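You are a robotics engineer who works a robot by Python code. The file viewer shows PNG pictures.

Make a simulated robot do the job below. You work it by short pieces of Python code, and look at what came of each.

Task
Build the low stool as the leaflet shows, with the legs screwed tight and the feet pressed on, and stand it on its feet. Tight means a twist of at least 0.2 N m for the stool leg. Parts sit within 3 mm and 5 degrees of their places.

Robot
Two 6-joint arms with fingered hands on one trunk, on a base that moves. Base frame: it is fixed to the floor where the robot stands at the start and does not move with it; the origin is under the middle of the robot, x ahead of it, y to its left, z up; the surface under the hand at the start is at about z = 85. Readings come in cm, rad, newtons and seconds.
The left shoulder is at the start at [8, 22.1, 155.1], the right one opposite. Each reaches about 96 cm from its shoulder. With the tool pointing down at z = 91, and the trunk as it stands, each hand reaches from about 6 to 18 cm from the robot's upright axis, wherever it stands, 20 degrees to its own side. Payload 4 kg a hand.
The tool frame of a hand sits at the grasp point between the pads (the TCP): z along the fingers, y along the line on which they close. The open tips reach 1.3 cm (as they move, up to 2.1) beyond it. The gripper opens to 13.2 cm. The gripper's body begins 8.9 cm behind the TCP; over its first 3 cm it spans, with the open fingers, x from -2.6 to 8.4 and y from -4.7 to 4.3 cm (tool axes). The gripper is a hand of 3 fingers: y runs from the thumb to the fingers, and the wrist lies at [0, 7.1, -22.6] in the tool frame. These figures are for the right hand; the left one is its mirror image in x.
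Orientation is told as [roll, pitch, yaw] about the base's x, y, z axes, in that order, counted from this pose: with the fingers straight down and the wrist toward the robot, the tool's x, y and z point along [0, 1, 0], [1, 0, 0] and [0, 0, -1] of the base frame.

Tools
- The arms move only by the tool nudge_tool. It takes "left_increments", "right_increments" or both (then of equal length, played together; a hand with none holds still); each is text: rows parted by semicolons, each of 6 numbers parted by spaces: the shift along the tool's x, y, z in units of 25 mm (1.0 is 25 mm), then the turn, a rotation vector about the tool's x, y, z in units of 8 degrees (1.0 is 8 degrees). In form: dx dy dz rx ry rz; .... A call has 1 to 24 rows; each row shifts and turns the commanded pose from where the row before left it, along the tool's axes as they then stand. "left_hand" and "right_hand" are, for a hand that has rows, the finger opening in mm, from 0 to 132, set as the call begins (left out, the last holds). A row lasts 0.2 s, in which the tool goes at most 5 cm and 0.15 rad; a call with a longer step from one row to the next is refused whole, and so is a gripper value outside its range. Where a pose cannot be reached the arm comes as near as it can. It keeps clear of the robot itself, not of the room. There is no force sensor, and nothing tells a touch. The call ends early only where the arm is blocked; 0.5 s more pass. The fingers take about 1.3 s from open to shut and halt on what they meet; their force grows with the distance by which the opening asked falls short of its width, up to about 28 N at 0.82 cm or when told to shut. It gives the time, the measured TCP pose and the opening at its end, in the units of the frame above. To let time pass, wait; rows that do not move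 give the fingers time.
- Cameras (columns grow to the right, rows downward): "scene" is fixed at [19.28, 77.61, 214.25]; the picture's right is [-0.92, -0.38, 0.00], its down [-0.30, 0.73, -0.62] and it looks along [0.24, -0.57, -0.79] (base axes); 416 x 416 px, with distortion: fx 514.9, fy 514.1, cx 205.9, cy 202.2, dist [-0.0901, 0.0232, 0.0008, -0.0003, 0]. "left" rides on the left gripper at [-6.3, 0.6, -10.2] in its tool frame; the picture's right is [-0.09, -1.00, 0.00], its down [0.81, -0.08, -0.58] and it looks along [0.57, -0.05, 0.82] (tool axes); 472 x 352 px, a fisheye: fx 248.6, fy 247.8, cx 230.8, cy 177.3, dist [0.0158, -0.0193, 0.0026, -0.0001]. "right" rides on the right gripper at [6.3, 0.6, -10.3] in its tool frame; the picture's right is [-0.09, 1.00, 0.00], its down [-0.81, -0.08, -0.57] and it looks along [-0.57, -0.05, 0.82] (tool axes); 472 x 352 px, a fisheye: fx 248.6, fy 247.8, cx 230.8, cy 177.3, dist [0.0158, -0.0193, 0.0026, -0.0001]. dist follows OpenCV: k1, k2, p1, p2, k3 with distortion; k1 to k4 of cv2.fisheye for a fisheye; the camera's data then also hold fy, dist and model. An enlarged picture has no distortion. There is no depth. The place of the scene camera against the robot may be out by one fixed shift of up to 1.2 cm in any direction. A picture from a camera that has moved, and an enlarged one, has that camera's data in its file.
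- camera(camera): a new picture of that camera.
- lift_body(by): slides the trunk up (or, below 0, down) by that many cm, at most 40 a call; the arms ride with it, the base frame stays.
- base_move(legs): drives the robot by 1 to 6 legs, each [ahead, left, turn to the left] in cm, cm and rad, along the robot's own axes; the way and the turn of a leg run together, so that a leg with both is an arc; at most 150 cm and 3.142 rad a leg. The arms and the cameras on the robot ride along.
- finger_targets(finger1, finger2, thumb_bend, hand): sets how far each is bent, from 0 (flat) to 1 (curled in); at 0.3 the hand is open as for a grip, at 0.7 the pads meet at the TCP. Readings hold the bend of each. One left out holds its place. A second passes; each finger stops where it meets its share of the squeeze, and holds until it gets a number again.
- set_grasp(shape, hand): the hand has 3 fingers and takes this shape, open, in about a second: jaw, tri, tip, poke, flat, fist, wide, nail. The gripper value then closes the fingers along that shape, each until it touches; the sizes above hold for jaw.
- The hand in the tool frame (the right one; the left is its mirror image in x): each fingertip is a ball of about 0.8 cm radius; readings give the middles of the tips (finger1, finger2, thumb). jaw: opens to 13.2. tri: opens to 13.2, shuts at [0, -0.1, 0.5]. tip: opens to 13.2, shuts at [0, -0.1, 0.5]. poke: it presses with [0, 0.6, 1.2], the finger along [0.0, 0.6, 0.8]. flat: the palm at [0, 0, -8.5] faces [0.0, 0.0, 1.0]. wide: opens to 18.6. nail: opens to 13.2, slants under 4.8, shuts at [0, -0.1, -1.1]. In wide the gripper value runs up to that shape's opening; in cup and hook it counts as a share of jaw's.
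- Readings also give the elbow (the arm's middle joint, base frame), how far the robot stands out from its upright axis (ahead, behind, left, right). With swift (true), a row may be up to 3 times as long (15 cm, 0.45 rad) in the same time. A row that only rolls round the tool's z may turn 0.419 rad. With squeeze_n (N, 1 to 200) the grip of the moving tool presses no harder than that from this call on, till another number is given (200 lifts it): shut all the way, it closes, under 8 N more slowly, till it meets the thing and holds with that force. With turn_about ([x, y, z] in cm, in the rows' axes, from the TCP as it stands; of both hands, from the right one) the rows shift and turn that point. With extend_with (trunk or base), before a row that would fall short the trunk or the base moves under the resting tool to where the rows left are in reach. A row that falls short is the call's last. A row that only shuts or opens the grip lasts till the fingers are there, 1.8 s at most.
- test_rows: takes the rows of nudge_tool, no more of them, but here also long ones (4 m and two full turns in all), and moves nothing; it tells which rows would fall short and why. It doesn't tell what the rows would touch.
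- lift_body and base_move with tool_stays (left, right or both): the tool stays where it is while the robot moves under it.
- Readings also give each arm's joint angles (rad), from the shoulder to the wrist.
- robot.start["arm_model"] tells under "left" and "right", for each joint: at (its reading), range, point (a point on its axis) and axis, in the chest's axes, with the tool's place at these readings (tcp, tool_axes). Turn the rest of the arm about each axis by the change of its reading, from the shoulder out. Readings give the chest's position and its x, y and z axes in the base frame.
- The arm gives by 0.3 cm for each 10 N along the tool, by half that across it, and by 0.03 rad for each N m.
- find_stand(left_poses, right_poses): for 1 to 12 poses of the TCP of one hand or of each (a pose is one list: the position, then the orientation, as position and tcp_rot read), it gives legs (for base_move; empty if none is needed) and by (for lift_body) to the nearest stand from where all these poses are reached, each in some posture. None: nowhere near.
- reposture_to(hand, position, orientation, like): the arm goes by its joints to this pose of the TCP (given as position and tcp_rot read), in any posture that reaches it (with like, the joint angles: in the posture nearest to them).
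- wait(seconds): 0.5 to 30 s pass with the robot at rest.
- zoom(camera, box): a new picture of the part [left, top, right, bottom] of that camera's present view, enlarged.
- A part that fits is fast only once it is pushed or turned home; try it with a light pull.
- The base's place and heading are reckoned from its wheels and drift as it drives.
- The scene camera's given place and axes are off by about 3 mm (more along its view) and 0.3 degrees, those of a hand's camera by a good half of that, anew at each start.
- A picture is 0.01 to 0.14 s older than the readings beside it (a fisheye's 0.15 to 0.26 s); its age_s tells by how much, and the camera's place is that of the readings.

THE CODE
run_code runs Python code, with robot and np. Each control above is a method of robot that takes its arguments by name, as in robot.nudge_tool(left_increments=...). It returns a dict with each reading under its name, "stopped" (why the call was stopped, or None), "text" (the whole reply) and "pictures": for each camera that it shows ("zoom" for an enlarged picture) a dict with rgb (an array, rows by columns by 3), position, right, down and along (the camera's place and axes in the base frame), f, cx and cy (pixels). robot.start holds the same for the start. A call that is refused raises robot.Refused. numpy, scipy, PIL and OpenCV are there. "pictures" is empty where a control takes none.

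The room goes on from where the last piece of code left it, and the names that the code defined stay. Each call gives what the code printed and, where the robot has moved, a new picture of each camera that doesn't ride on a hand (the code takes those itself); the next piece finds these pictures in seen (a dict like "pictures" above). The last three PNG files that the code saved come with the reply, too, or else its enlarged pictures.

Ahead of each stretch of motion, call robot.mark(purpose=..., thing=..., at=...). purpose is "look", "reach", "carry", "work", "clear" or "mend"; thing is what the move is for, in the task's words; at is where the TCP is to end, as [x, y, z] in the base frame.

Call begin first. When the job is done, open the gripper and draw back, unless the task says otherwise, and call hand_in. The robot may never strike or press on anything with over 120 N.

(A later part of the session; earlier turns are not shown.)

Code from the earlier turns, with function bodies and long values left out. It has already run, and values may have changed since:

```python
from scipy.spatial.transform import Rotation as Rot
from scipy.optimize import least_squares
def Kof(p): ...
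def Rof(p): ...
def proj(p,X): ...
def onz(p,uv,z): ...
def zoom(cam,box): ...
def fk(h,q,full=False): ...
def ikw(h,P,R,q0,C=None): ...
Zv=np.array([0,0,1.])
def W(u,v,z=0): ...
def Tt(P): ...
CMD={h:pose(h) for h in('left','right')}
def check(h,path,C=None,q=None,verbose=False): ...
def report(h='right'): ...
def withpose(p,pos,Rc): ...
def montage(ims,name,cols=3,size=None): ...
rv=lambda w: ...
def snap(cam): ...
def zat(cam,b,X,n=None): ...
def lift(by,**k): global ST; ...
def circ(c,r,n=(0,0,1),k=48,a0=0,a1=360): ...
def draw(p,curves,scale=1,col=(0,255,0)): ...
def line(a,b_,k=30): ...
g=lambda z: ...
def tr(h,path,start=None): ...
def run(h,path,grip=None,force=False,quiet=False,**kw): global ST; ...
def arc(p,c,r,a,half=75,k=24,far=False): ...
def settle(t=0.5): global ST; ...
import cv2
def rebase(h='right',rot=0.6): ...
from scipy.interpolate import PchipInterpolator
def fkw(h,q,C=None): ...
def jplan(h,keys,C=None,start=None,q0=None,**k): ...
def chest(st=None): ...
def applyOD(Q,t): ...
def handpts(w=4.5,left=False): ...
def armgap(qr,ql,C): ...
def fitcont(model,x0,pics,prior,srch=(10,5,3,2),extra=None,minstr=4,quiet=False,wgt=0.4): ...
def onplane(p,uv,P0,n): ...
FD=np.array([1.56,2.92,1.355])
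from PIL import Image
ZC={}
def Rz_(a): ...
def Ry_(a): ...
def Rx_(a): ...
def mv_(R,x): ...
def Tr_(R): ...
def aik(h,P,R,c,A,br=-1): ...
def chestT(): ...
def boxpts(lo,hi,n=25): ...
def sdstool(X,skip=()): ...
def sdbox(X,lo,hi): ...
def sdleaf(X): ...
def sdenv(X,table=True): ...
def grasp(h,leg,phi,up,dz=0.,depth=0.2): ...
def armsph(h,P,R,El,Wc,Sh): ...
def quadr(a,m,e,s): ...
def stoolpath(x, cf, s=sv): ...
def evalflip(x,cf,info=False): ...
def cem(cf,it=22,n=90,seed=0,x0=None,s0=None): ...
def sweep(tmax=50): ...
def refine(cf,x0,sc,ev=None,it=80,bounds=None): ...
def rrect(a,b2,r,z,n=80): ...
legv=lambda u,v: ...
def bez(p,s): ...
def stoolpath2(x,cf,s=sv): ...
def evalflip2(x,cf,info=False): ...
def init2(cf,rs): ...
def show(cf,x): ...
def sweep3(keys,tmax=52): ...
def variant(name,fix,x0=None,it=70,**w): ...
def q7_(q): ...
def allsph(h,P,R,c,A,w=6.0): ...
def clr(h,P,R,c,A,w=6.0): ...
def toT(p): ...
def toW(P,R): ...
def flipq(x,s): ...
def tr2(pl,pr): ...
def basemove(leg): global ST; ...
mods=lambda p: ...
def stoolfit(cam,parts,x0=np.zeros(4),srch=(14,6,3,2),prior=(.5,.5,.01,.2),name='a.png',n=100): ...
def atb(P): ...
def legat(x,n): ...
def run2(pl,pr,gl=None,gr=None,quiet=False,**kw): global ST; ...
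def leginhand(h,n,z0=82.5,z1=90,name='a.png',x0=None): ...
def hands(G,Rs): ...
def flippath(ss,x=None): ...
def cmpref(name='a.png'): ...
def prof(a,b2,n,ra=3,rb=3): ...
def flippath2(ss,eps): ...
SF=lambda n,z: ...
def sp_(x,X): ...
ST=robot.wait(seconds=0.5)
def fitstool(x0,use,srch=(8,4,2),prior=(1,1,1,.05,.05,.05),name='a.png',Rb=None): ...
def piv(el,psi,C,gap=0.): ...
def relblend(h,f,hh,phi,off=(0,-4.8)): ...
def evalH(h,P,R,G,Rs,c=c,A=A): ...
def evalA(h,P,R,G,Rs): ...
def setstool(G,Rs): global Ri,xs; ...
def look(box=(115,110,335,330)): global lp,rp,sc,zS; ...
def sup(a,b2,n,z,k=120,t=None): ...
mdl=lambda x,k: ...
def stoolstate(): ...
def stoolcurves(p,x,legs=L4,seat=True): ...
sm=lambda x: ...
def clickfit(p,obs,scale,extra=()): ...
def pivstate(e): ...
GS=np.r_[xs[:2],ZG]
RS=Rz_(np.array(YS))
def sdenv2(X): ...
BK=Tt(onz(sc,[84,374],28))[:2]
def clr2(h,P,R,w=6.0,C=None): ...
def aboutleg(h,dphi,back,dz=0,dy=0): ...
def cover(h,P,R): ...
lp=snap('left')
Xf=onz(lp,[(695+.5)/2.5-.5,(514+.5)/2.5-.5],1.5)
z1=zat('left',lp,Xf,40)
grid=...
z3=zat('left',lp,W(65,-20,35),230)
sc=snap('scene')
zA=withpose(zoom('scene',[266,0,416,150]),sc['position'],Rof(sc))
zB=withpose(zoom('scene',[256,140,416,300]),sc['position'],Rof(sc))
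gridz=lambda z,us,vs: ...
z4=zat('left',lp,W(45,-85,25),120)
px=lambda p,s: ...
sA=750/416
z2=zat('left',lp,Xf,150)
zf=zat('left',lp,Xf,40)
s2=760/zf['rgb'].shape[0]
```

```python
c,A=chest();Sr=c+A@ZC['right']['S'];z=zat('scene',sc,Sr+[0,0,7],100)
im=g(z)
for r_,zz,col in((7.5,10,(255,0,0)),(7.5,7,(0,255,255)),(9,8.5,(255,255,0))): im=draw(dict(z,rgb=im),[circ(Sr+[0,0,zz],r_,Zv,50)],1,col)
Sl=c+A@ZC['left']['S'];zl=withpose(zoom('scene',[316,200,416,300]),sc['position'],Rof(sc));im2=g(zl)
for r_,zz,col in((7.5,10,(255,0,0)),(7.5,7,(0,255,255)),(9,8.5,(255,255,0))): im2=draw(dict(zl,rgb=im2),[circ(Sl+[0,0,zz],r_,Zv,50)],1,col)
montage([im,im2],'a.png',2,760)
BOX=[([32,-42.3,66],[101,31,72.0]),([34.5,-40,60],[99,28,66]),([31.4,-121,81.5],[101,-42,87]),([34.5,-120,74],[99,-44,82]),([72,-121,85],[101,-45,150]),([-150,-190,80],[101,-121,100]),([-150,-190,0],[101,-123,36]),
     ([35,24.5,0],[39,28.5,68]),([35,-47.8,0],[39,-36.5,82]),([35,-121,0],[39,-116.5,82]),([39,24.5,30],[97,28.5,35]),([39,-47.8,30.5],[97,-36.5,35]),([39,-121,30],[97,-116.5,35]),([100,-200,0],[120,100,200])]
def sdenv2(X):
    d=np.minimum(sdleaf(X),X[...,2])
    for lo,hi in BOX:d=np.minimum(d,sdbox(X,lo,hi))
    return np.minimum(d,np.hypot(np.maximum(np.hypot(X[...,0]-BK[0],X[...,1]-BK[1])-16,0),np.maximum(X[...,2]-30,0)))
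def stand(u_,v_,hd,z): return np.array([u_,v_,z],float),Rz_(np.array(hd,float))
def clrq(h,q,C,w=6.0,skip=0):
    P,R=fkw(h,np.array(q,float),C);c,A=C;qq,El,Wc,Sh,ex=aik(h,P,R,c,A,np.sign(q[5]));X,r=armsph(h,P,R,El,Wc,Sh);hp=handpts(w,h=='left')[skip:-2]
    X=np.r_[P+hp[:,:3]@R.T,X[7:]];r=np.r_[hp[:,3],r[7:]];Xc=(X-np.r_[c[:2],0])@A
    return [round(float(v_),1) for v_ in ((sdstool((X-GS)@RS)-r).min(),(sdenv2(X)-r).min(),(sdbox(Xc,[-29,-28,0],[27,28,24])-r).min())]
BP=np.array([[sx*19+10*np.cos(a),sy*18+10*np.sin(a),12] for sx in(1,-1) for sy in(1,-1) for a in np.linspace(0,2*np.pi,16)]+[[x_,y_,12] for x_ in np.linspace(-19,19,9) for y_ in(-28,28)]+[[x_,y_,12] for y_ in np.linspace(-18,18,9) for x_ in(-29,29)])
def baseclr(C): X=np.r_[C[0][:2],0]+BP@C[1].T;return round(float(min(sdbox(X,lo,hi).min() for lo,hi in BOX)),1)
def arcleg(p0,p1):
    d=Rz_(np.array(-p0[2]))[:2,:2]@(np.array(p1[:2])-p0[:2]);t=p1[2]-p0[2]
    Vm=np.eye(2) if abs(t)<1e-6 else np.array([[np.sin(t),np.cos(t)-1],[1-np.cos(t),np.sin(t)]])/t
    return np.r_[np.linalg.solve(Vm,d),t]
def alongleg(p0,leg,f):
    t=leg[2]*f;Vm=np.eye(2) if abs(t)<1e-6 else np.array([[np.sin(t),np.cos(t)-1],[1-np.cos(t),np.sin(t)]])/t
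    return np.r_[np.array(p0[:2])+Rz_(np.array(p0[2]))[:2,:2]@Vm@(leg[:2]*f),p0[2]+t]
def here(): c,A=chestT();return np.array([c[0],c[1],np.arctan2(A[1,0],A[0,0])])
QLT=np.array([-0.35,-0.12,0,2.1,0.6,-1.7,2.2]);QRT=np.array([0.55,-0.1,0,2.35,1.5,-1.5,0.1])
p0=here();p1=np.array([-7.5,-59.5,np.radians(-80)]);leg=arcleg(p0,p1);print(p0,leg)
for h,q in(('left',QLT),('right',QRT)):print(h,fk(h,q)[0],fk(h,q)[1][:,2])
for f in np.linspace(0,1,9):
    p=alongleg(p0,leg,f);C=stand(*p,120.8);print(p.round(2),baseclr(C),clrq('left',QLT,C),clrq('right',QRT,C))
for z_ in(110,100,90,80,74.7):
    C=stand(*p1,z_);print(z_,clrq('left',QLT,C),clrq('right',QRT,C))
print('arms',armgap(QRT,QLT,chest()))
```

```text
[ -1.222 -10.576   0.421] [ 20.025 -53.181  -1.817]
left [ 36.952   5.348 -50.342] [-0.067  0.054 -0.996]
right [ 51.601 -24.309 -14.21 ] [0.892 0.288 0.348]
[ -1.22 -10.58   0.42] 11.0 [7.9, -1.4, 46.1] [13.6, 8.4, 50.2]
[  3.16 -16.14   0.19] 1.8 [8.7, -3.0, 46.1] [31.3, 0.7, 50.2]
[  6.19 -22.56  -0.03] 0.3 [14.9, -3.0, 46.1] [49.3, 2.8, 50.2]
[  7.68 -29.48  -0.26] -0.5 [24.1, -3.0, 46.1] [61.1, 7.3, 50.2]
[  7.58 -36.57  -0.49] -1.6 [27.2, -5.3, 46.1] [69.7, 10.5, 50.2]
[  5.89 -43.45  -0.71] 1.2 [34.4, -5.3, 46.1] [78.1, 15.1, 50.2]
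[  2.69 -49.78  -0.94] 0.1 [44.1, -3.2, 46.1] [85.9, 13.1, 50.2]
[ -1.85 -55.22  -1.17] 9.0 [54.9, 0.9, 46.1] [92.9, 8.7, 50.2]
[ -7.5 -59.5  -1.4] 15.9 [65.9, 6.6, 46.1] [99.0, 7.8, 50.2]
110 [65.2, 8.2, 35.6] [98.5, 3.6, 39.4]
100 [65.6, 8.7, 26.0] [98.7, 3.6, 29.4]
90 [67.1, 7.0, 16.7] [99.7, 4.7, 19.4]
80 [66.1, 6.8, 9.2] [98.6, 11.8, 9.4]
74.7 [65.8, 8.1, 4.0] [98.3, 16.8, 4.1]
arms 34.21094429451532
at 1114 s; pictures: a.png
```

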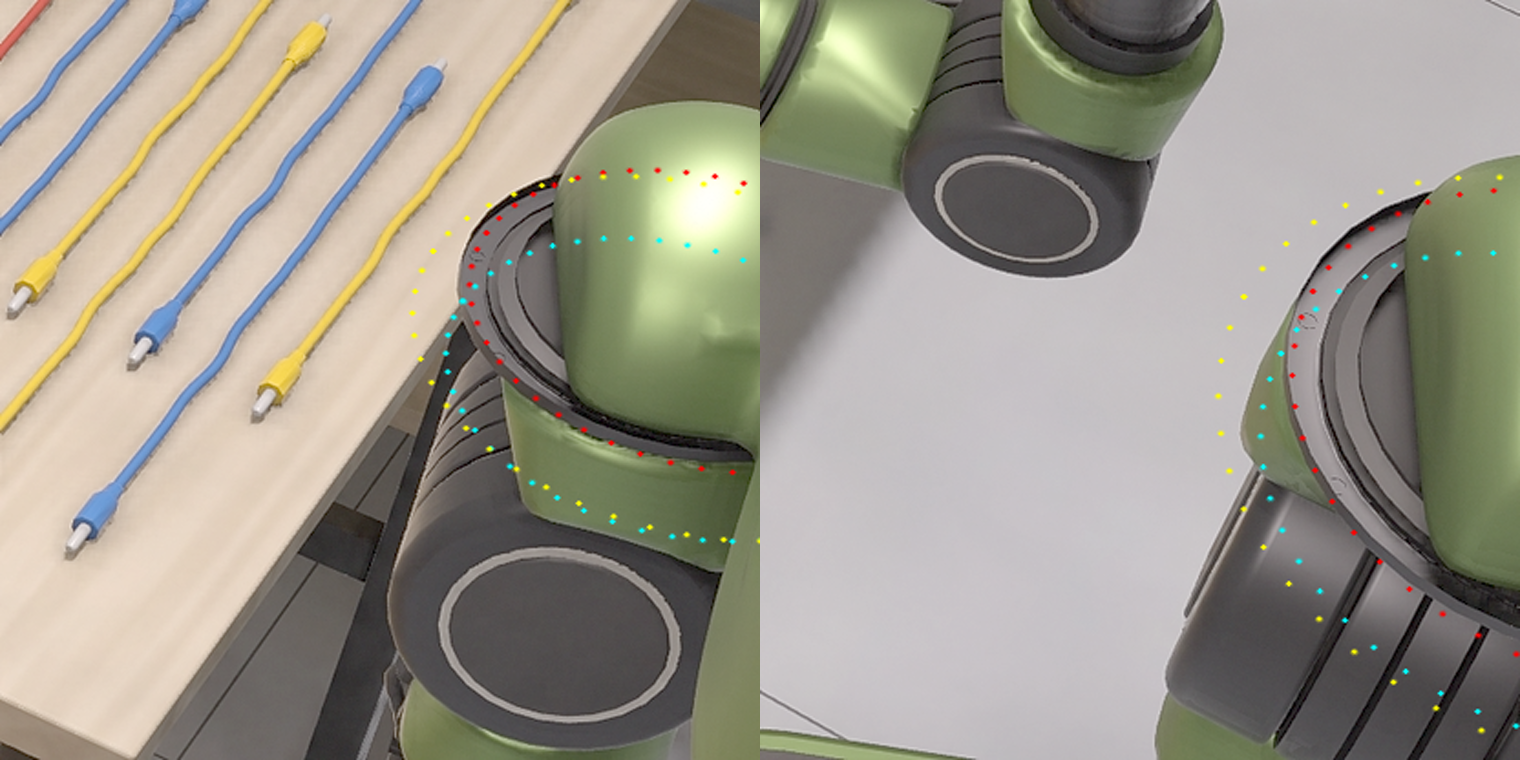

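```python
QLT=np.array([-0.35,-0.12,0,2.28,0.5,-1.7,2.3]);QRT=np.array([0.5,-0.25,0,2.38,1.55,-1.8,0.1])
for h,q in(('left',QLT),('right',QRT)):print(h,fk(h,q)[0],fk(h,q)[1][:,2])
pA=np.array([-9.5,-19,np.radians(-80)]);p1=np.array([-3.5,-59.5,np.radians(-80)]);legs=[arcleg(p0,pA),arcleg(pA,p1)];print(legs)
for ps,leg in((p0,legs[0]),(pA,legs[1])):
  for f in np.linspace(0,1,7):
    p=alongleg(ps,leg,f);C=stand(*p,120.8);print(p.round(2),baseclr(C),clrq('left',QLT,C),clrq('right',QRT,C))
for z_ in(110,100,90,80,74.7):
    C=stand(*p1,z_);print(z_,clrq('left',QLT,C),clrq('right',QRT,C))
print('arms',armgap(QRT,QLT,chest()))
ql=np.array(ST['left_joint angles']);qr=np.array(ST['right_joint angles']);CT=chestT()
vl=np.array([0.75,-0.3,0,2.2,0.8,-1.7,1.8]);vr=np.array([0.35,-0.1,0,2.05,1.57,-1.75,0.1])
def jdense(h,qs,n=200):
    qs=np.array(qs);s=np.r_[0,np.cumsum(np.maximum(np.abs(np.diff(qs,axis=0)).max(1),0.05))];return PchipInterpolator(s,qs,axis=0)(np.linspace(0,s[-1],n))
print([clrq('left',q,CT) for q in jdense('left',[ql,vl,QLT],16)]);print([clrq('right',q,CT) for q in jdense('right',[qr,vr,QRT],8)])
```

```text
left [ 38.667   6.544 -44.534] [ 0.066  0.065 -0.996]
right [ 44.565 -15.635 -21.332] [0.799 0.577 0.17 ]
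[array([ -3.877, -13.043,  -1.817]), array([40.927, -1.124,  0.   ])]
[ -1.22 -10.58   0.42] 11.0 [8.5, 2.8, 50.1] [13.3, 10.1, 50.6]
[ -1.27 -12.83   0.12] 7.6 [10.3, 2.8, 50.1] [27.0, 5.1, 50.6]
[ -1.98 -14.98  -0.18] 11.3 [18.1, 2.8, 50.1] [42.7, 7.4, 50.6]
[ -3.3  -16.81  -0.49] 14.1 [25.0, 2.4, 50.1] [57.9, 10.0, 50.6]
[ -5.11 -18.16  -0.79] 12.4 [26.6, -1.5, 50.1] [67.4, 17.8, 50.6]
[ -7.24 -18.92  -1.09] 10.1 [30.2, 9.2, 50.1] [70.9, 31.0, 50.6]
[ -9.5 -19.   -1.4] 13.6 [36.0, 12.4, 50.1] [72.4, 46.1, 50.6]
[ -9.5 -19.   -1.4] 13.6 [36.0, 12.4, 50.1] [72.4, 46.1, 50.6]
[ -8.5  -25.75  -1.4 ] 12.6 [39.6, 11.5, 50.1] [75.0, 44.7, 50.6]
[ -7.5 -32.5  -1.4] 11.6 [43.8, 7.9, 50.1] [77.7, 37.9, 50.6]
[ -6.5  -39.25  -1.4 ] 11.5 [48.4, 5.6, 50.1] [80.5, 31.2, 50.6]
[ -5.5 -46.   -1.4] 11.6 [53.3, 4.6, 50.1] [83.7, 24.4, 50.6]
[ -4.5  -52.75  -1.4 ] 11.9 [58.6, 3.6, 50.1] [87.3, 17.7, 50.6]
[ -3.5 -59.5  -1.4] 11.9 [64.1, 2.6, 50.1] [91.2, 10.9, 50.6]
110 [63.4, 4.2, 39.3] [90.6, 10.9, 39.8]
100 [63.8, 4.7, 29.3] [90.8, 11.0, 29.8]
90 [65.2, 3.1, 19.3] [92.1, 14.5, 19.8]
80 [64.3, 2.8, 9.3] [94.2, 21.7, 9.8]
74.7 [64.0, 4.5, 4.0] [95.5, 21.8, 4.5]
arms 22.334244422391226
[[29.5, 20.3, 25.7], [28.8, 19.6, 28.1], [27.5, 18.4, 31.0], [25.9, 17.0, 34.1], [24.3, 15.6, 37.3], [22.7, 14.3, 40.2], [21.2, 13.0, 42.6], [19.8, 11.6, 44.3], [18.4, 10.5, 44.9], [16.6, 9.0, 45.2], [14.3, 7.3, 45.6], [11.7, 5.2, 46.4], [9.4, 3.1, 47.5], [7.8, 1.7, 48.8], [7.2, 1.1, 50.2], [8.6, 2.8, 50.2]]
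[[3.2, 6.8, 50.3], [4.3, 7.0, 50.2], [5.5, 6.7, 50.2], [6.7, 6.7, 50.2], [8.1, 7.1, 50.2], [9.8, 7.9, 50.3], [11.7, 9.1, 50.4], [13.4, 10.1, 50.6]]
at 1114 s; pictures: none, as the robot has not moved
```

```python
QLT=np.array([-0.45,-0.24,0,2.38,0.5,-1.7,2.3]);print(fk('left',QLT)[0],armgap(QRT,QLT,chest()))
pA=np.array([-14,-15,np.radians(-78)]);p1=np.array([-3.5,-59.5,np.radians(-80)]);legs=[arcleg(p0,pA),arcleg(pA,p1)];print(legs);mn=[]
for ps,leg in((p0,legs[0]),(pA,legs[1])):
  for f in np.linspace(0,1,13):
    p=alongleg(ps,leg,f);C=stand(*p,120.8);mn.append([baseclr(C)]+clrq('left',QLT,C)+clrq('right',QRT,C))
print(np.array(mn).min(0),np.array(mn)[:,2])
print([(clrq('left',QLT,stand(*p1,z_)),clrq('right',QRT,stand(*p1,z_))) for z_ in(105,90,80,74.7)])
vl=np.array([0.8,-0.4,0,2.3,0.8,-1.7,1.8]);cl=np.array([clrq('left',q,CT) for q in jdense('left',[ql,vl,QLT],30)]);print(cl.min(0))
def retime2(DL,DR,v=4.0,w=0.135,vend=1.0,vstart=1.2,acc=1.2):
    def dd(D): return np.maximum(np.array([np.linalg.norm(D[i+1][0]-D[i][0]) for i in range(len(D)-1)]),np.array([np.linalg.norm(Rot.from_matrix(D[i+1][1]@D[i][1].T).as_rotvec()) for i in range(len(D)-1)])*v/w)
    ds=np.maximum(np.maximum(dd(DL),dd(DR)),1e-9);s=np.cumsum(ds)-ds/2;tot=ds.sum()
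    vel=np.minimum(v,np.minimum(np.sqrt(vstart**2+2*acc*s),np.sqrt(vend**2+2*acc*(tot-s))));t=np.r_[0,np.cumsum(ds/vel)];n=max(1,int(np.ceil(t[-1])));outs=[]
    for D in(DL,DR):
        out=[]
        for k in range(1,n+1):
            x=np.interp(t[-1]*k/n,t,np.arange(len(D)));i=min(int(x),len(D)-2);f=x-i
            out.append((D[i][0]*(1-f)+D[i+1][0]*f,Rot.from_rotvec(Rot.from_matrix(D[i+1][1]@D[i][1].T).as_rotvec()*f).as_matrix()@D[i][1]))
        out[-1]=D[-1];outs.append(out)
    return outs
def jd(h,keys,n=200):
    q0_=ikw(h,*CMD[h],np.array(ST[h+'_joint angles']))[0];D=[fkw(h,q) for q in jdense(h,[q0_]+list(keys),n)];D[0]=CMD[h];return D
rebase('right');pl,pr=retime2(jd('left',[vl,QLT]),jd('right',[vr,QRT]),v=4.4,w=0.14);print(len(pl),tr2(pl,pr)[:200])
if np.array(mn).min()>3 and cl.min()>3:
    robot.mark(purpose='mend',thing='foot (tuck the arms to drive to it)',at=atb(pl[-1][0]))
    run2(pl,pr);print(ST['stands out'],ST['left_joint angles'],ST['right_joint angles'])
```

```text
[ 32.764   5.551 -44.896] 23.936499944703073
[array([-10.754, -11.152,  -1.782]), array([45.688,  1.816, -0.035])]
[ 8.6 14.3  1.3 50.5 13.3  5.8 50.6] [ 4.   3.1  2.8  3.   3.2  3.7  4.9  7.1  6.9 11.2 14.8 14.9 15.4 15.4 14.5 13.7 13.  12.2 10.3  7.8  5.8  4.7  3.8  3.   2.2  1.3]
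[([58.9, 3.4, 34.7], [90.6, 10.9, 34.8]), ([61.1, 3.1, 19.7], [92.1, 14.5, 19.8]), ([63.7, 2.8, 9.7], [94.2, 21.7, 9.8]), ([64.0, 4.5, 4.4], [95.5, 21.8, 4.5])]
[12.   4.  25.7]
15 every row is in reach
left fingertips at the last pose, as now bent (base frame): [[27.7, 6.2, 75.8], [25.5, 5.4, 75.7], [29.2, -1.8, 75.4]]
right fingertips at the last pose, as now bent (base frame)
at 1114 s; pictures: scene
```

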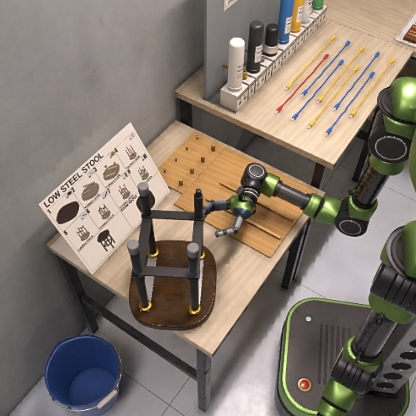

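```python
QLT=np.array([-0.3,-0.17,0,2.36,0.5,-1.7,2.3]);print(fk('left',QLT)[0],armgap(QRT,QLT,chest()))
pA=np.array([-14,-14,np.radians(-78)]);p1=np.array([-5.5,-59.5,np.radians(-80)]);legs=[arcleg(p0,pA),arcleg(pA,p1)];print(legs);mn=[]
for ps,leg in((p0,legs[0]),(pA,legs[1])):
  for f in np.linspace(0,1,13):
    p=alongleg(ps,leg,f);C=stand(*p,120.8);mn.append([baseclr(C)]+clrq('left',QLT,C)+clrq('right',QRT,C))
print(np.array(mn).min(0),np.array(mn)[:,2])
print([(clrq('left',QLT,stand(*p1,z_)),clrq('right',QRT,stand(*p1,z_))) for z_ in(105,90,80,74.7)])
cl=np.array([clrq('left',q,CT) for q in jdense('left',[ql,vl,QLT],30)]);print(cl.min(0))
pl,pr=retime2(jd('left',[vl,QLT]),jd('right',[vr,QRT]),v=4.4,w=0.14)
if np.array(mn).min()>3 and cl.min()>3:
    robot.mark(purpose='mend',thing='foot (tuck the arms to drive to it)',at=atb(pl[-1][0]))
    run2(pl,pr);print(ST['stands out'],ST['left_joint angles'],ST['right_joint angles'])
```

```text
[ 37.792   8.613 -43.396] 24.70963609215284
[array([-11.273, -10.131,  -1.782]), array([46.288, -0.338, -0.035])]
[ 8.8  9.   3.1 50.2 13.3  5.9 50.6] [ 4.   4.   4.   4.   4.   4.   4.3  4.6  3.1  5.8 11.3 15.4 16.1 16.1 15.4 14.8 14.1 13.2 11.   9.1  7.8  7.1  6.4  5.7  5.1  4.4]
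[([62.5, 6.1, 34.4], [92.0, 10.9, 34.8]), ([64.6, 5.1, 19.4], [93.5, 14.5, 19.8]), ([65.2, 4.8, 9.4], [95.6, 21.7, 9.8]), ([64.9, 6.3, 4.1], [96.9, 21.8, 4.5])]
[ 8.8  2.9 25.7]
at 1114 s; pictures: none, as the robot has not moved
```

```python
robot.mark(purpose='mend',thing='foot (tuck the arms to drive to it)',at=atb(pl[-1][0]))
run2(pl,pr);print(ST['stands out'],ST['left_joint angles'],ST['right_joint angles'])
def basemove(*legs,**kw):
    global ST
    c0,A0=chest();rel={h:(A0.T@(CMD[h][0]-c0),A0.T@CMD[h][1]) for h in CMD}
    ST=robot.base_move(legs=[[float(v) for v in l_] for l_ in legs],**kw);c1,A1=chest()
    for h in CMD:
        if kw.get('tool_stays') not in(h,'both'):CMD[h]=(c1+A1@rel[h][0],A1@rel[h][1])
    report('right');report('left');print('base',here(),ST['text'].split('\n')[-1])
if np.abs(np.array(ST['left_joint angles'])-QLT).max()<0.1 and np.abs(np.array(ST['right_joint angles'])-QRT).max()<0.1:
    robot.mark(purpose='mend',thing='foot (drive to it)',at=atb(W(*fkw('left',QLT,stand(*p1,120.8))[0])))
    basemove(*legs);settle()
    lp=snap('left');rp=snap('right');Image.fromarray(cv2.resize(np.hstack([g(lp),g(rp)]),None,fx=1.6,fy=1.6,interpolation=cv2.INTER_CUBIC)).save('a.png')
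```

```text
left t=1117.1 tab [29.674 12.723 77.46 ] yaw_t 129.7 err [-0.038  0.046  0.083] [ 0.001 -0.    -0.004] w 6.28 chest z 120.85 stopped: None
right t=1117.1 tab [45.901 -6.754 99.38 ] yaw_t -34.6 err [ 0.08  -0.088 -0.063] [ 0.001 -0.003 -0.   ] w 6.14 chest z 120.85 stopped: None
[48.6, 29.0, 31.0, 39.9] [-0.298, -0.176, 0.0, 2.374, 0.501, -1.705, 2.3] [0.511, -0.26, 0.0, 2.388, 1.555, -1.808, 0.091]
right t=1124.4 tab [ -18.204 -105.26    99.44 ] yaw_t -141.5 err [-0.318  0.223 -0.005] [-0.003 -0.    -0.   ] w 6.14 chest z 120.81 stopped: None
left t=1124.4 tab [  5.289 -95.546  77.53 ] yaw_t 22.8 err [-0.02   0.169  0.156] [ 0.002  0.001 -0.004] w 6.28 chest z 120.81 stopped: None
base [ -8.011 -59.328  -1.445] chest axes: [[-0.0814, -0.9967, 0.0], [0.9967, -0.0814, 0.0003], [-0.0003, 0.0001, 1.0]]
at 1125 s; pictures: scene, a.png
```

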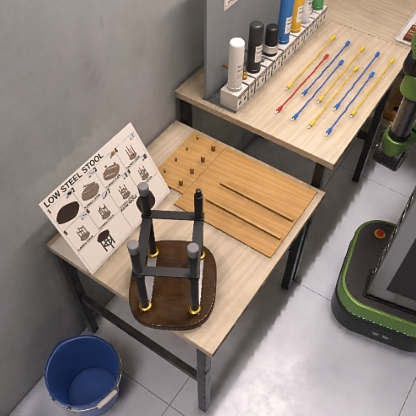

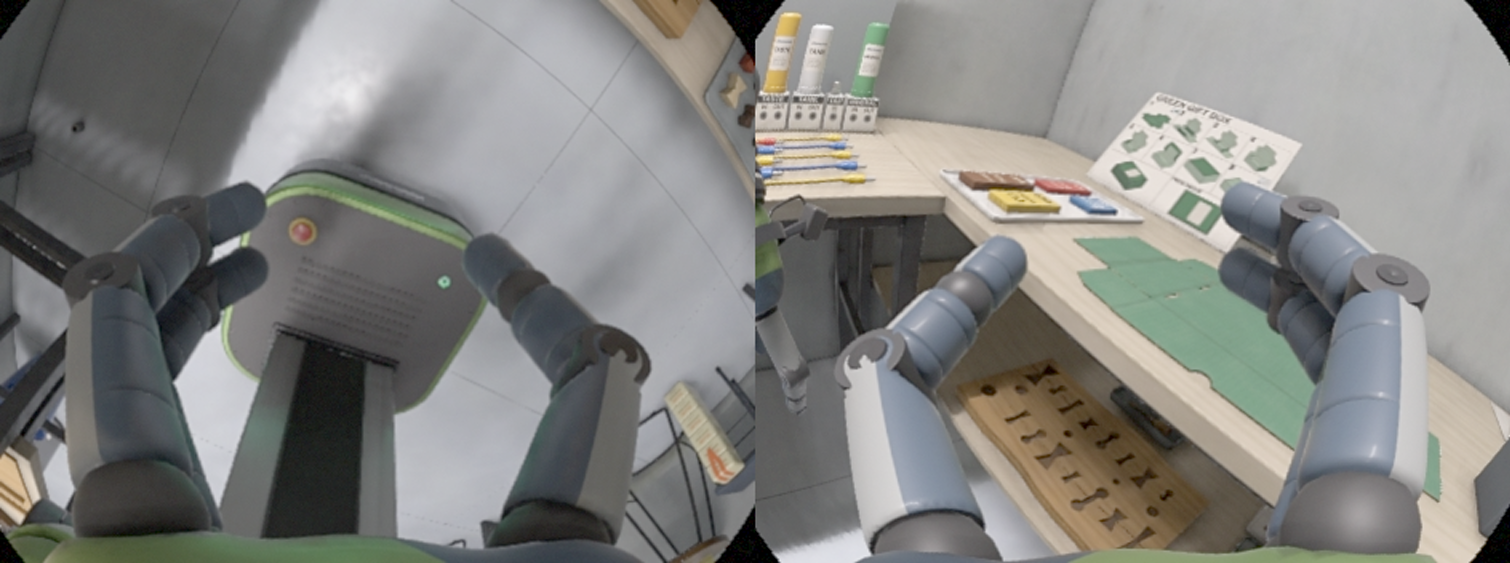

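```python
sc=snap('scene');rp=snap('right');lp=snap('left')
zA=withpose(zoom('scene',[290,20,416,146]),sc['position'],Rof(sc));zR=zat('right',rp,W(45,-113,85),110)
Image.fromarray(cv2.resize(g(zA),(900,900),interpolation=cv2.INTER_CUBIC)).save('a.png')
Image.fromarray(cv2.resize(draw(dict(zR,rgb=g(zR)),[line(W(31.7,-60,85),W(31.4,-120.6,85),40),line(W(31.4,-120.6,85),W(80,-120.6,85),30)]),(900,900),interpolation=cv2.INTER_CUBIC)).save('b.png')
zL=zat('left',lp,W(77.4,-57.2,1.5),60);zL2=zat('left',lp,W(37,-43,0),60)
montage([draw(dict(zL,rgb=g(zL)),[circ(W(77.4,-57.2,2.92),1.36,Zv,20)]),draw(dict(zL2,rgb=g(zL2)),[line(W(35.5,-37.5,0),W(35.5,-37.5,40),20),line(W(35.5,-47.5,0),W(35.5,-47.5,40),20)])],'c.png',2,600)
```

```text
at 1125 s; pictures: a.png, b.png, c.png
```

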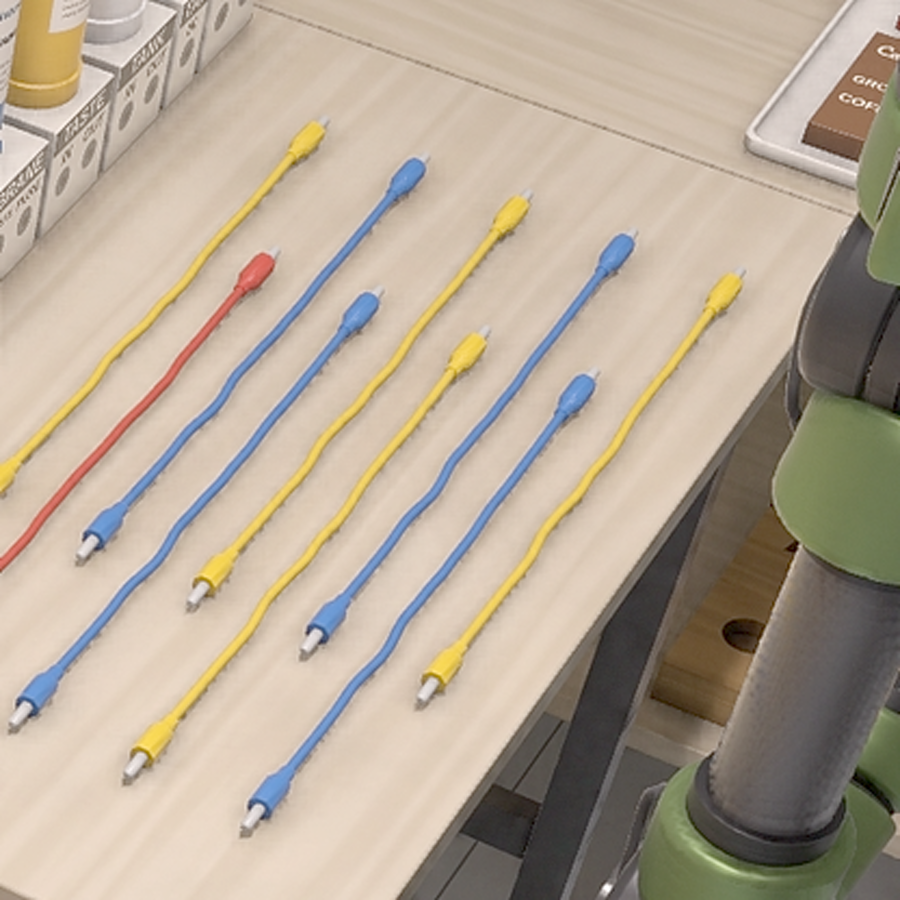

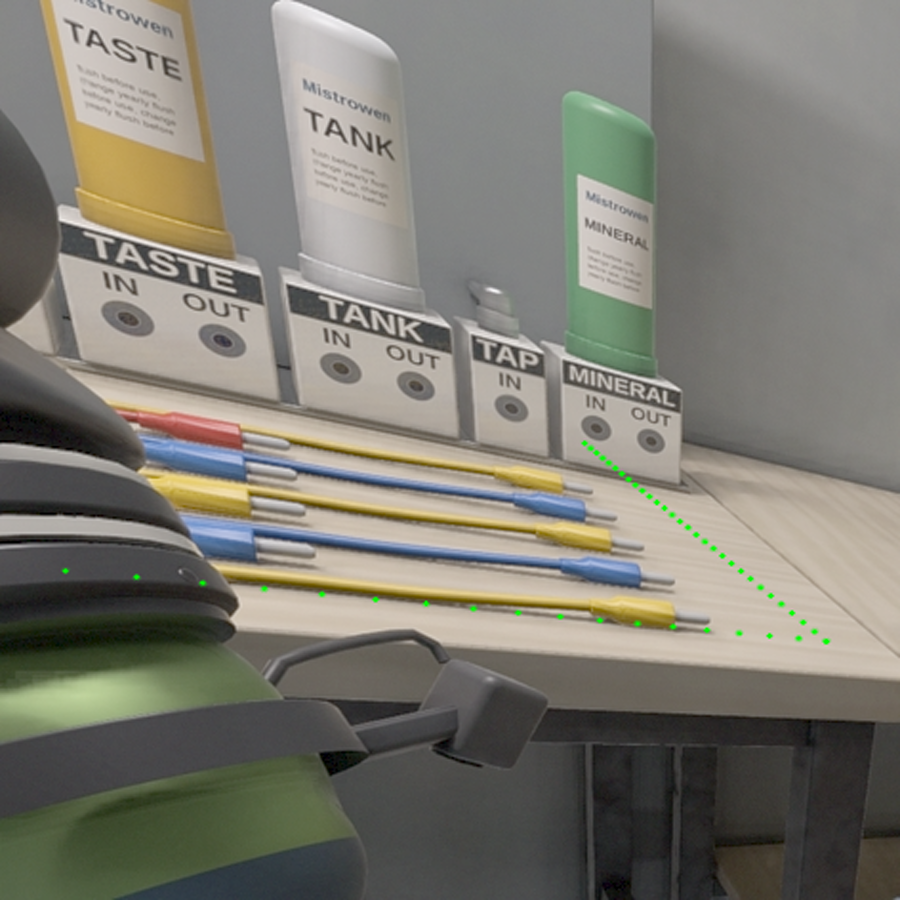

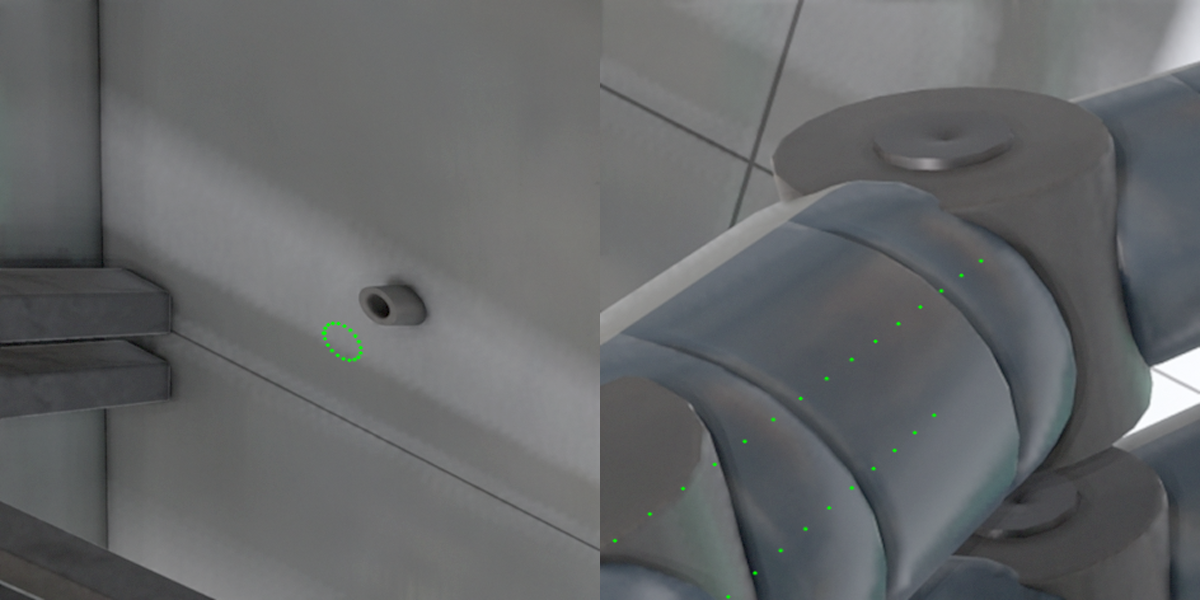

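```python
sa=900/zA['rgb'].shape[0];sr=900/zR['rgb'].shape[0]
pairs=[((307,140),(533,478),85.7),((406,178),(555,505),85.7),((512,215),(578,536),85.7),((615,254),(605,571),85.7),((724,292),(637,611),85.7),((278,251),(287,443),85.7),((381,289),(295,472),85.7),((487,330),(304,510),85.7),((596,372),(314,553),85.7),
       ((63,183),(127,318),None),((88,157),(225,341),None),((128,122),(340,368),None),((152,97),(416,385),None)]
OB=[[(zA,px(a,sa),0),(zR,px(b2,sr),1),z_] for a,b2,z_ in pairs]
def redc(p):
    im=p['rgb'].astype(float);m=(im[...,0]>1.7*im[...,1])&(im[...,0]>1.7*im[...,2])&(im[...,0]>60);m=cv2.morphologyEx(m.astype(np.uint8),cv2.MORPH_CLOSE,np.ones((15,15)));yy,xx=np.nonzero(m);return np.array([(xx.min()+xx.max())/2,(yy.min()+yy.max())/2])
zb=withpose(zoom('scene',[359,213,399,253]),sc['position'],Rof(sc));zlb=zat('left',lp,onz(lp,px((302,232),1.6),24),45)
OB.append([(zb,redc(zb),0),(zlb,redc(zlb),1),None])
OB.append([(zf,px((398,408),760/zf['rgb'].shape[0]),0),(zL,px((377,304),600/zL['rgb'].shape[0]),1),2.92])
cB=chest()[0]*[1,1,0]
def drift(OB,x0=np.zeros(3)):
    X0=np.array([onz(o[0][0],o[0][1],o[2] if o[2] else (89 if i<13 else 24)) for i,o in enumerate(OB)])
    def f(x):
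        X=x[3:].reshape(-1,3);r=[]
        for o,Xi in zip(OB,X):
            for p,uv,mvd in o[:2]:
                Y=cB+rv([0,0,x[2]])@(Xi-cB)+[x[0],x[1],0] if mvd else Xi
                r+=list((proj(p,Y)-uv)/Kof(p)[0,0]/0.003)
            if o[2]:r.append((Xi[2]-o[2])/0.3)
        return np.array(r)
    r=least_squares(f,np.r_[x0,X0.ravel()],loss='soft_l1');return r.x[:3],r.x[3:].reshape(-1,3),r.fun
x,X,res=drift(OB);print(x,Tt(np.r_[x[:2],0]),np.abs(res).max(),np.abs(res).mean(),Tt(X[-2]),Tt(X[-1]),res[-9:])
montage([zb,zlb],'a.png',2,400)
```

```text
[-2.323  0.474 -0.055] [-2.371 -0.019  0.   ] 0.48327252971912815 0.09135867139346752 [ 10.132 -71.558  26.255] [ 77.288 -56.866   2.958] [ 0.168  0.077 -0.05  -0.024 -0.024 -0.129  0.046 -0.042  0.128]
at 1125 s; pictures: a.png
```

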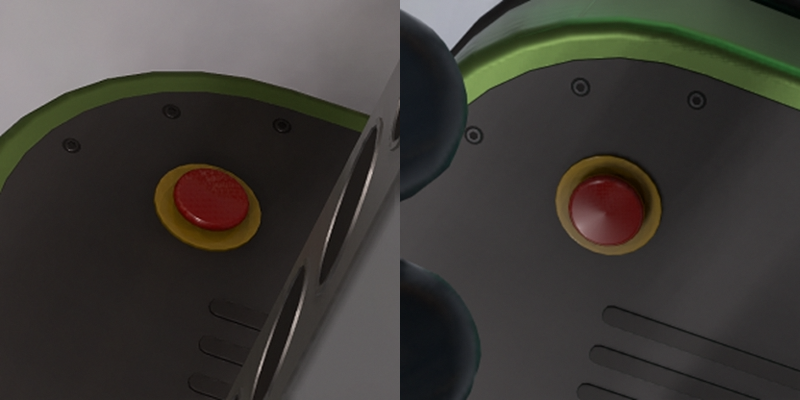

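```python
Q=rv([0,0,-x[2]]);applyOD(Q,cB-Q@(cB+[x[0],x[1],0]));FOOT=Tt(X[-1]);print(here(),FOOT,ST['trunk travel left (down, up)'])
ph=here();zlow=ST['chest position'][2]+ST['trunk travel left (down, up)'][0]+0.15
print([(clrq('left',QLT,stand(*ph,z_)),clrq('right',QRT,stand(*ph,z_))) for z_ in(110,100,90,85,80,zlow)])
Cl=stand(*ph,zlow);Cl2=stand(ph[0]+3.3,ph[1],ph[2],zlow);Sh=Cl2[0]+Cl2[1]@ZC['left']['S'];azf=np.arctan2(FOOT[1]-Sh[1],FOOT[0]-Sh[0]);print(Sh,azf)
def down(az): y=np.array([np.cos(az),np.sin(az),0]);z=np.array([0,0,-1.]);return np.c_[np.cross(y,z),y,z]
# fingers on the side away from the wrist offset? check both yaws
for az in(azf,azf+np.pi):
    R=down(az);o=aik('left',np.r_[FOOT[:2],2.7],R,*Cl2);print(az,o[0],o[2],o[4])
```

```text
[ -5.651 -59.2    -1.39 ] [ 77.288 -56.866   2.958] [-46.1, 37.9]
[([62.2, 6.2, 39.4], [92.0, 11.2, 39.8]), ([62.6, 6.8, 29.4], [92.2, 11.2, 29.8]), ([64.3, 5.2, 19.4], [93.4, 14.7, 19.8]), ([65.1, 4.9, 14.4], [94.4, 18.0, 14.8]), ([64.8, 4.9, 9.4], [95.6, 21.8, 9.8]), ([64.5, 6.3, 4.3], [96.9, 22.1, 4.6])]
[ 20.842 -62.607  74.91 ] 0.10137496281563715
0.10137496281563715 [ 1.491  0.806  0.211  0.    -1.718  0.001] [ 84.327 -56.147  25.257] 8.758831839838606
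3.2429676164054304 [ 1.491  0.463  0.67  -0.002 -0.437 -3.14 ] [ 70.248 -57.584  25.257] 0.0
at 1125 s; pictures: none, as the robot has not moved
```

```python
for d in(-50,-40,-30,-20,-10,10,20,30,40):
    R=down(azf+np.pi+np.radians(d));o=[aik('left',np.r_[FOOT[:2],z_],R,*Cl2) for z_ in(2.7,10)];print(d,o[0][0],o[0][4],o[1][0],clrq('left',q7_(o[0][0]),Cl2,skip=12),clrq('left',q7_(o[1][0]),Cl2))
```

```text
-50 [ 1.595  0.709  0.211  0.934 -0.723  1.503] 0.14100803169397125 [ 1.595  0.442  0.937  0.661 -1.05   1.926] [54.0, 0.6, 23.7] [58.9, -1.0, 14.1]
-40 [ 1.579  0.581  0.46   0.808 -0.68   1.804] 0.0 [ 1.579  0.407  0.992  0.59  -0.956  2.119] [56.5, 1.6, 19.1] [59.8, -0.1, 12.9]
-30 [ 1.561  0.524  0.565  0.691 -0.598  2.066] 0.0 [ 1.561  0.379  1.035  0.488 -0.871  2.336] [57.9, 2.6, 17.0] [60.6, 1.0, 11.9]
-20 [ 1.539  0.489  0.626  0.524 -0.518  2.366] 0.0 [ 1.539  0.359  1.066  0.353 -0.801  2.58 ] [58.9, 3.0, 15.7] [61.2, 2.2, 11.3]
-10 [ 1.516  0.469  0.659  0.289 -0.459  2.728] 0.0 [ 1.516  0.347  1.084  0.186 -0.754  2.853] [59.7, 3.4, 15.0] [61.6, 3.4, 10.9]
10 [ 1.466  0.469  0.659 -0.292 -0.46  -2.724] 0.0 [ 1.466  0.347  1.084 -0.188 -0.754 -2.85 ] [60.6, 3.4, 15.0] [62.1, 3.4, 10.9]
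20 [ 1.443  0.489  0.625 -0.527 -0.519 -2.362] 0.0 [ 1.443  0.359  1.066 -0.354 -0.801 -2.578] [60.7, 3.4, 15.6] [62.2, 3.4, 11.2]
30 [ 1.421  0.524  0.564 -0.693 -0.599 -2.063] 0.0 [ 1.421  0.379  1.035 -0.489 -0.872 -2.334] [60.7, 3.4, 16.8] [62.2, 3.4, 11.9]
40 [ 1.403  0.581  0.46  -0.81  -0.681 -1.802] 0.0 [ 1.403  0.407  0.992 -0.591 -0.957 -2.117] [60.3, 3.4, 18.9] [62.1, 3.4, 12.7]
at 1125 s; pictures: none, as the robot has not moved
```

```python
RF=down(azf+np.pi+np.radians(-18));Ppre=np.r_[FOOT[0]-2.0,FOOT[1]-2.0,9.5]
qpre=q7_(aik('left',Ppre,RF,*Cl2)[0]);print(qpre)
qs=jdense('left',[QLT,qpre],25);cl=np.array([clrq('left',q,Cl) for q in qs]);print(cl.min(0),cl[:,1],cl[:,2],clrq('left',qpre,Cl2))
robot.mark(purpose='mend',thing='foot (crouch to reach it)',at=atb(CMD['left'][0]+[0,0,-45.9]))
lift(-36.0);print(ST['text'].split('\n')[0],ST['trunk travel left (down, up)'])
if not ST['stopped']:
    lift(ST['trunk travel left (down, up)'][0]+0.2);settle();print(ST['trunk travel left (down, up)'])
sc=snap('scene');c,A=chest();Sl=c+A@ZC['left']['S'];z=withpose(zoom('scene',[300,90,416,206]),sc['position'],Rof(sc))
Image.fromarray(draw(dict(z,rgb=g(z)),[circ(Sl+[0,0,10],8,Zv,60),line(W(32,-42,85),W(31.6,-90,85),40)],2)).save('a.png')
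```

```text
[ 1.499  0.286  0.     1.157  0.289 -0.795  2.687]
[63.6  4.4  4.2] [6.3 6.3 6.3 6.3 6.3 6.3 6.3 6.3 6.3 6.3 6.3 6.3 6.3 6.3 6.3 6.3 6.3 6.3 6.3 6.3 6.3 6.3 6.3 5.9 4.4] [4.3 4.3 4.2 4.2 4.2 4.2 4.3 4.3 4.4 4.4 4.5 4.6 4.7 4.8 5.  5.1 5.3 5.6 5.9 6.3 6.8 7.3 7.9 8.5 9.1] [62.5, 3.4, 9.1]
right t=1129.8 tab [ -13.269 -105.743   63.3  ] yaw_t -138.2 err [-0.313  0.065 -0.145] [-0.001  0.001  0.002] w 6.14 chest z 85.18 stopped: None
clock: 1129.8 [-10.1, 73.9]
right t=1131.6 tab [ -13.218 -105.781   53.51 ] yaw_t -138.3 err [-0.261  0.027 -0.035] [-0.001  0.001  0.   ] w 6.14 chest z 75.22 stopped: None
[-0.2, 83.8]
at 1132 s; pictures: scene, a.png
```

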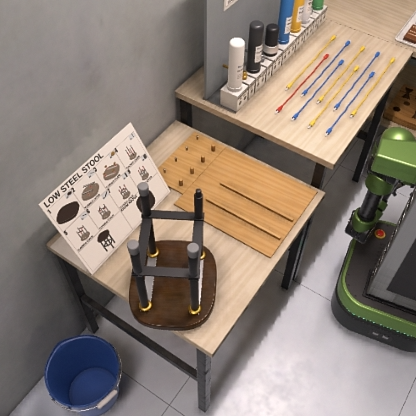

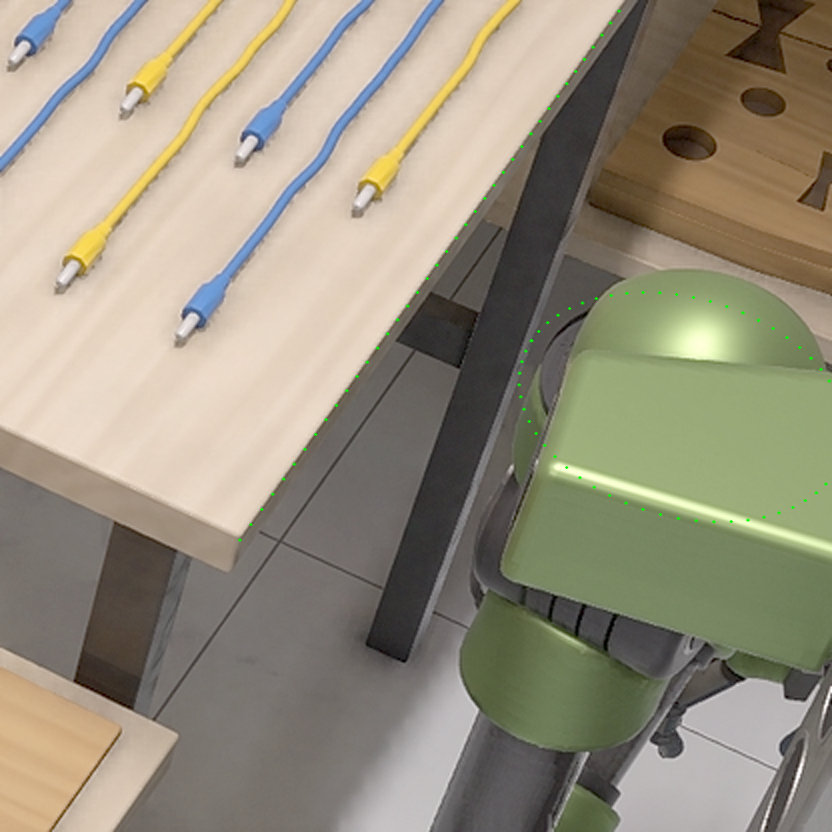

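```python
rebase('left');rebase('right')
pl=jplan('left',[list(qpre)],v=4.2,w=0.13);print(len(pl),check('left',pl)[:2],tr('left',pl))
robot.mark(purpose='mend',thing='foot (reach for it)',at=atb(pl[-1][0]))
run('left',pl,grip=54);print(ST['left_joint angles']);settle()
lp=snap('left');zL=zat('left',lp,W(*FOOT[:2],1.5),90)
montage([g(lp),draw(dict(zL,rgb=g(zL)),[circ(W(*FOOT[:2],2.92),1.36,Zv,20),circ(W(*FOOT[:2],0),1.5,Zv,20)])],'a.png',2,700)
```

```text
24 (0.235, 0.09) (True, 'every row is in reach')
left t=1137.5 tab [ 71.804 -59.16    9.75 ] yaw_t 167.7 err [ 0.048 -0.141  0.114] [-0.001 -0.004 -0.002] w 5.42 chest z 75.11 stopped: None
[1.506, 0.283, 0.0, 1.168, 0.3, -0.799, 2.676]
at 1138 s; pictures: scene, a.png
```

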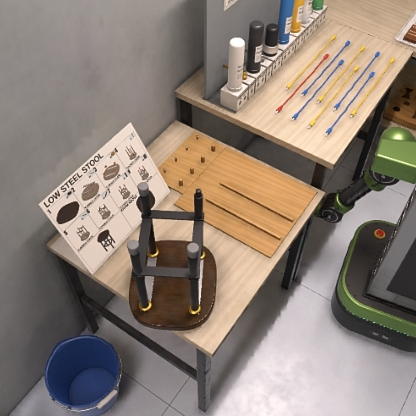

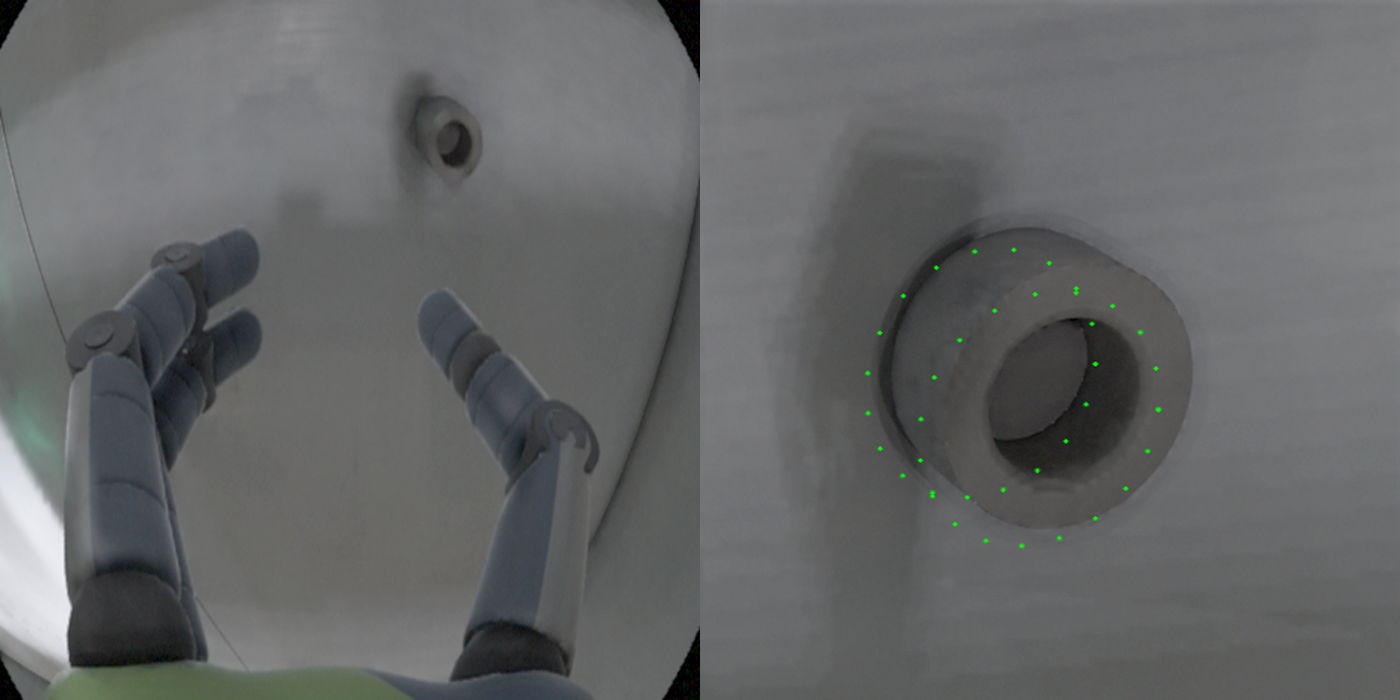

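```python
def footup(p,F,n=90,name='a.png'):
    z=zat('left',p,W(F[0],F[1],2.0),n)
    m=lambda x,k:[circ(W(x[0],x[1],2.92+x[2]),x[3],Zv,40),arc(z,W(x[0],x[1],2.92+x[2]),1.355,Zv,80,20,far=True),arc(z,W(x[0],x[1],0.3+x[2]),1.56,Zv,70,20)]
    x=fitcont(m,[F[0],F[1],0,0.83],[z],np.array([.4,.4,.15,.05]),srch=(14,8,4,2),minstr=1.5);print('foot',x)
    Image.fromarray(draw(dict(z,rgb=g(z)),m(x,0),1.5)).save(name);return x
F1=Tt(onz(zL,px((1065-700,396),700/zL['rgb'].shape[0]),2.92));xF=footup(lp,F1,name='b.png')
robot.mark(purpose='mend',thing='foot (reach for it)',at=atb(CMD['left'][0]+W(3.3,0,0)))
basemove(np.r_[Rz_(np.array(-here()[2]))[:2,:2]@[3.4,0],0]);settle();rebase('left');rebase('right')
lp=snap('left'); xF=footup(lp,xF[:2])
sc=snap('scene');c,A=chest();Sl=c+A@ZC['left']['S'];z=withpose(zoom('scene',[300,90,416,206]),sc['position'],Rof(sc))
Image.fromarray(draw(dict(z,rgb=g(z)),[circ(Sl+[0,0,10],8,Zv,60),line(W(32,-42,85),W(31.6,-90,85),40)],1.5)).save('c.png')
print(aik('left',np.r_[xF[:2],2.7],RF,*chestT())[0],Tt(Sl))
```

```text
fit {0: (53, 0.2)}
foot [ 77.552 -56.627   0.05    0.848]
right t=1139.2 tab [  -9.78  -105.779   53.47 ] yaw_t -138.2 err [-0.068 -0.105 -0.054] [-0.     0.003  0.   ] w 6.14 chest z 75.16 stopped: None
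left t=1139.2 tab [ 75.244 -59.168   9.73 ] yaw_t 167.7 err [-0.017 -0.238  0.062] [ 0.001 -0.005 -0.002] w 5.42 chest z 75.16 stopped: None
base [ -2.156 -59.027  -1.39 ] chest axes: [[-0.0817, -0.9967, -0.0007], [0.9967, -0.0817, -0.0013], [0.0012, -0.0008, 1.0]]
fit {0: (67, 0.55)}
foot [ 77.64  -56.694   0.036   0.825]
[ 1.534  0.503  0.595  0.502 -0.485  2.412] [ 21.037 -62.441  75.15 ]
at 1140 s; pictures: scene, b.png, a.png, c.png
```

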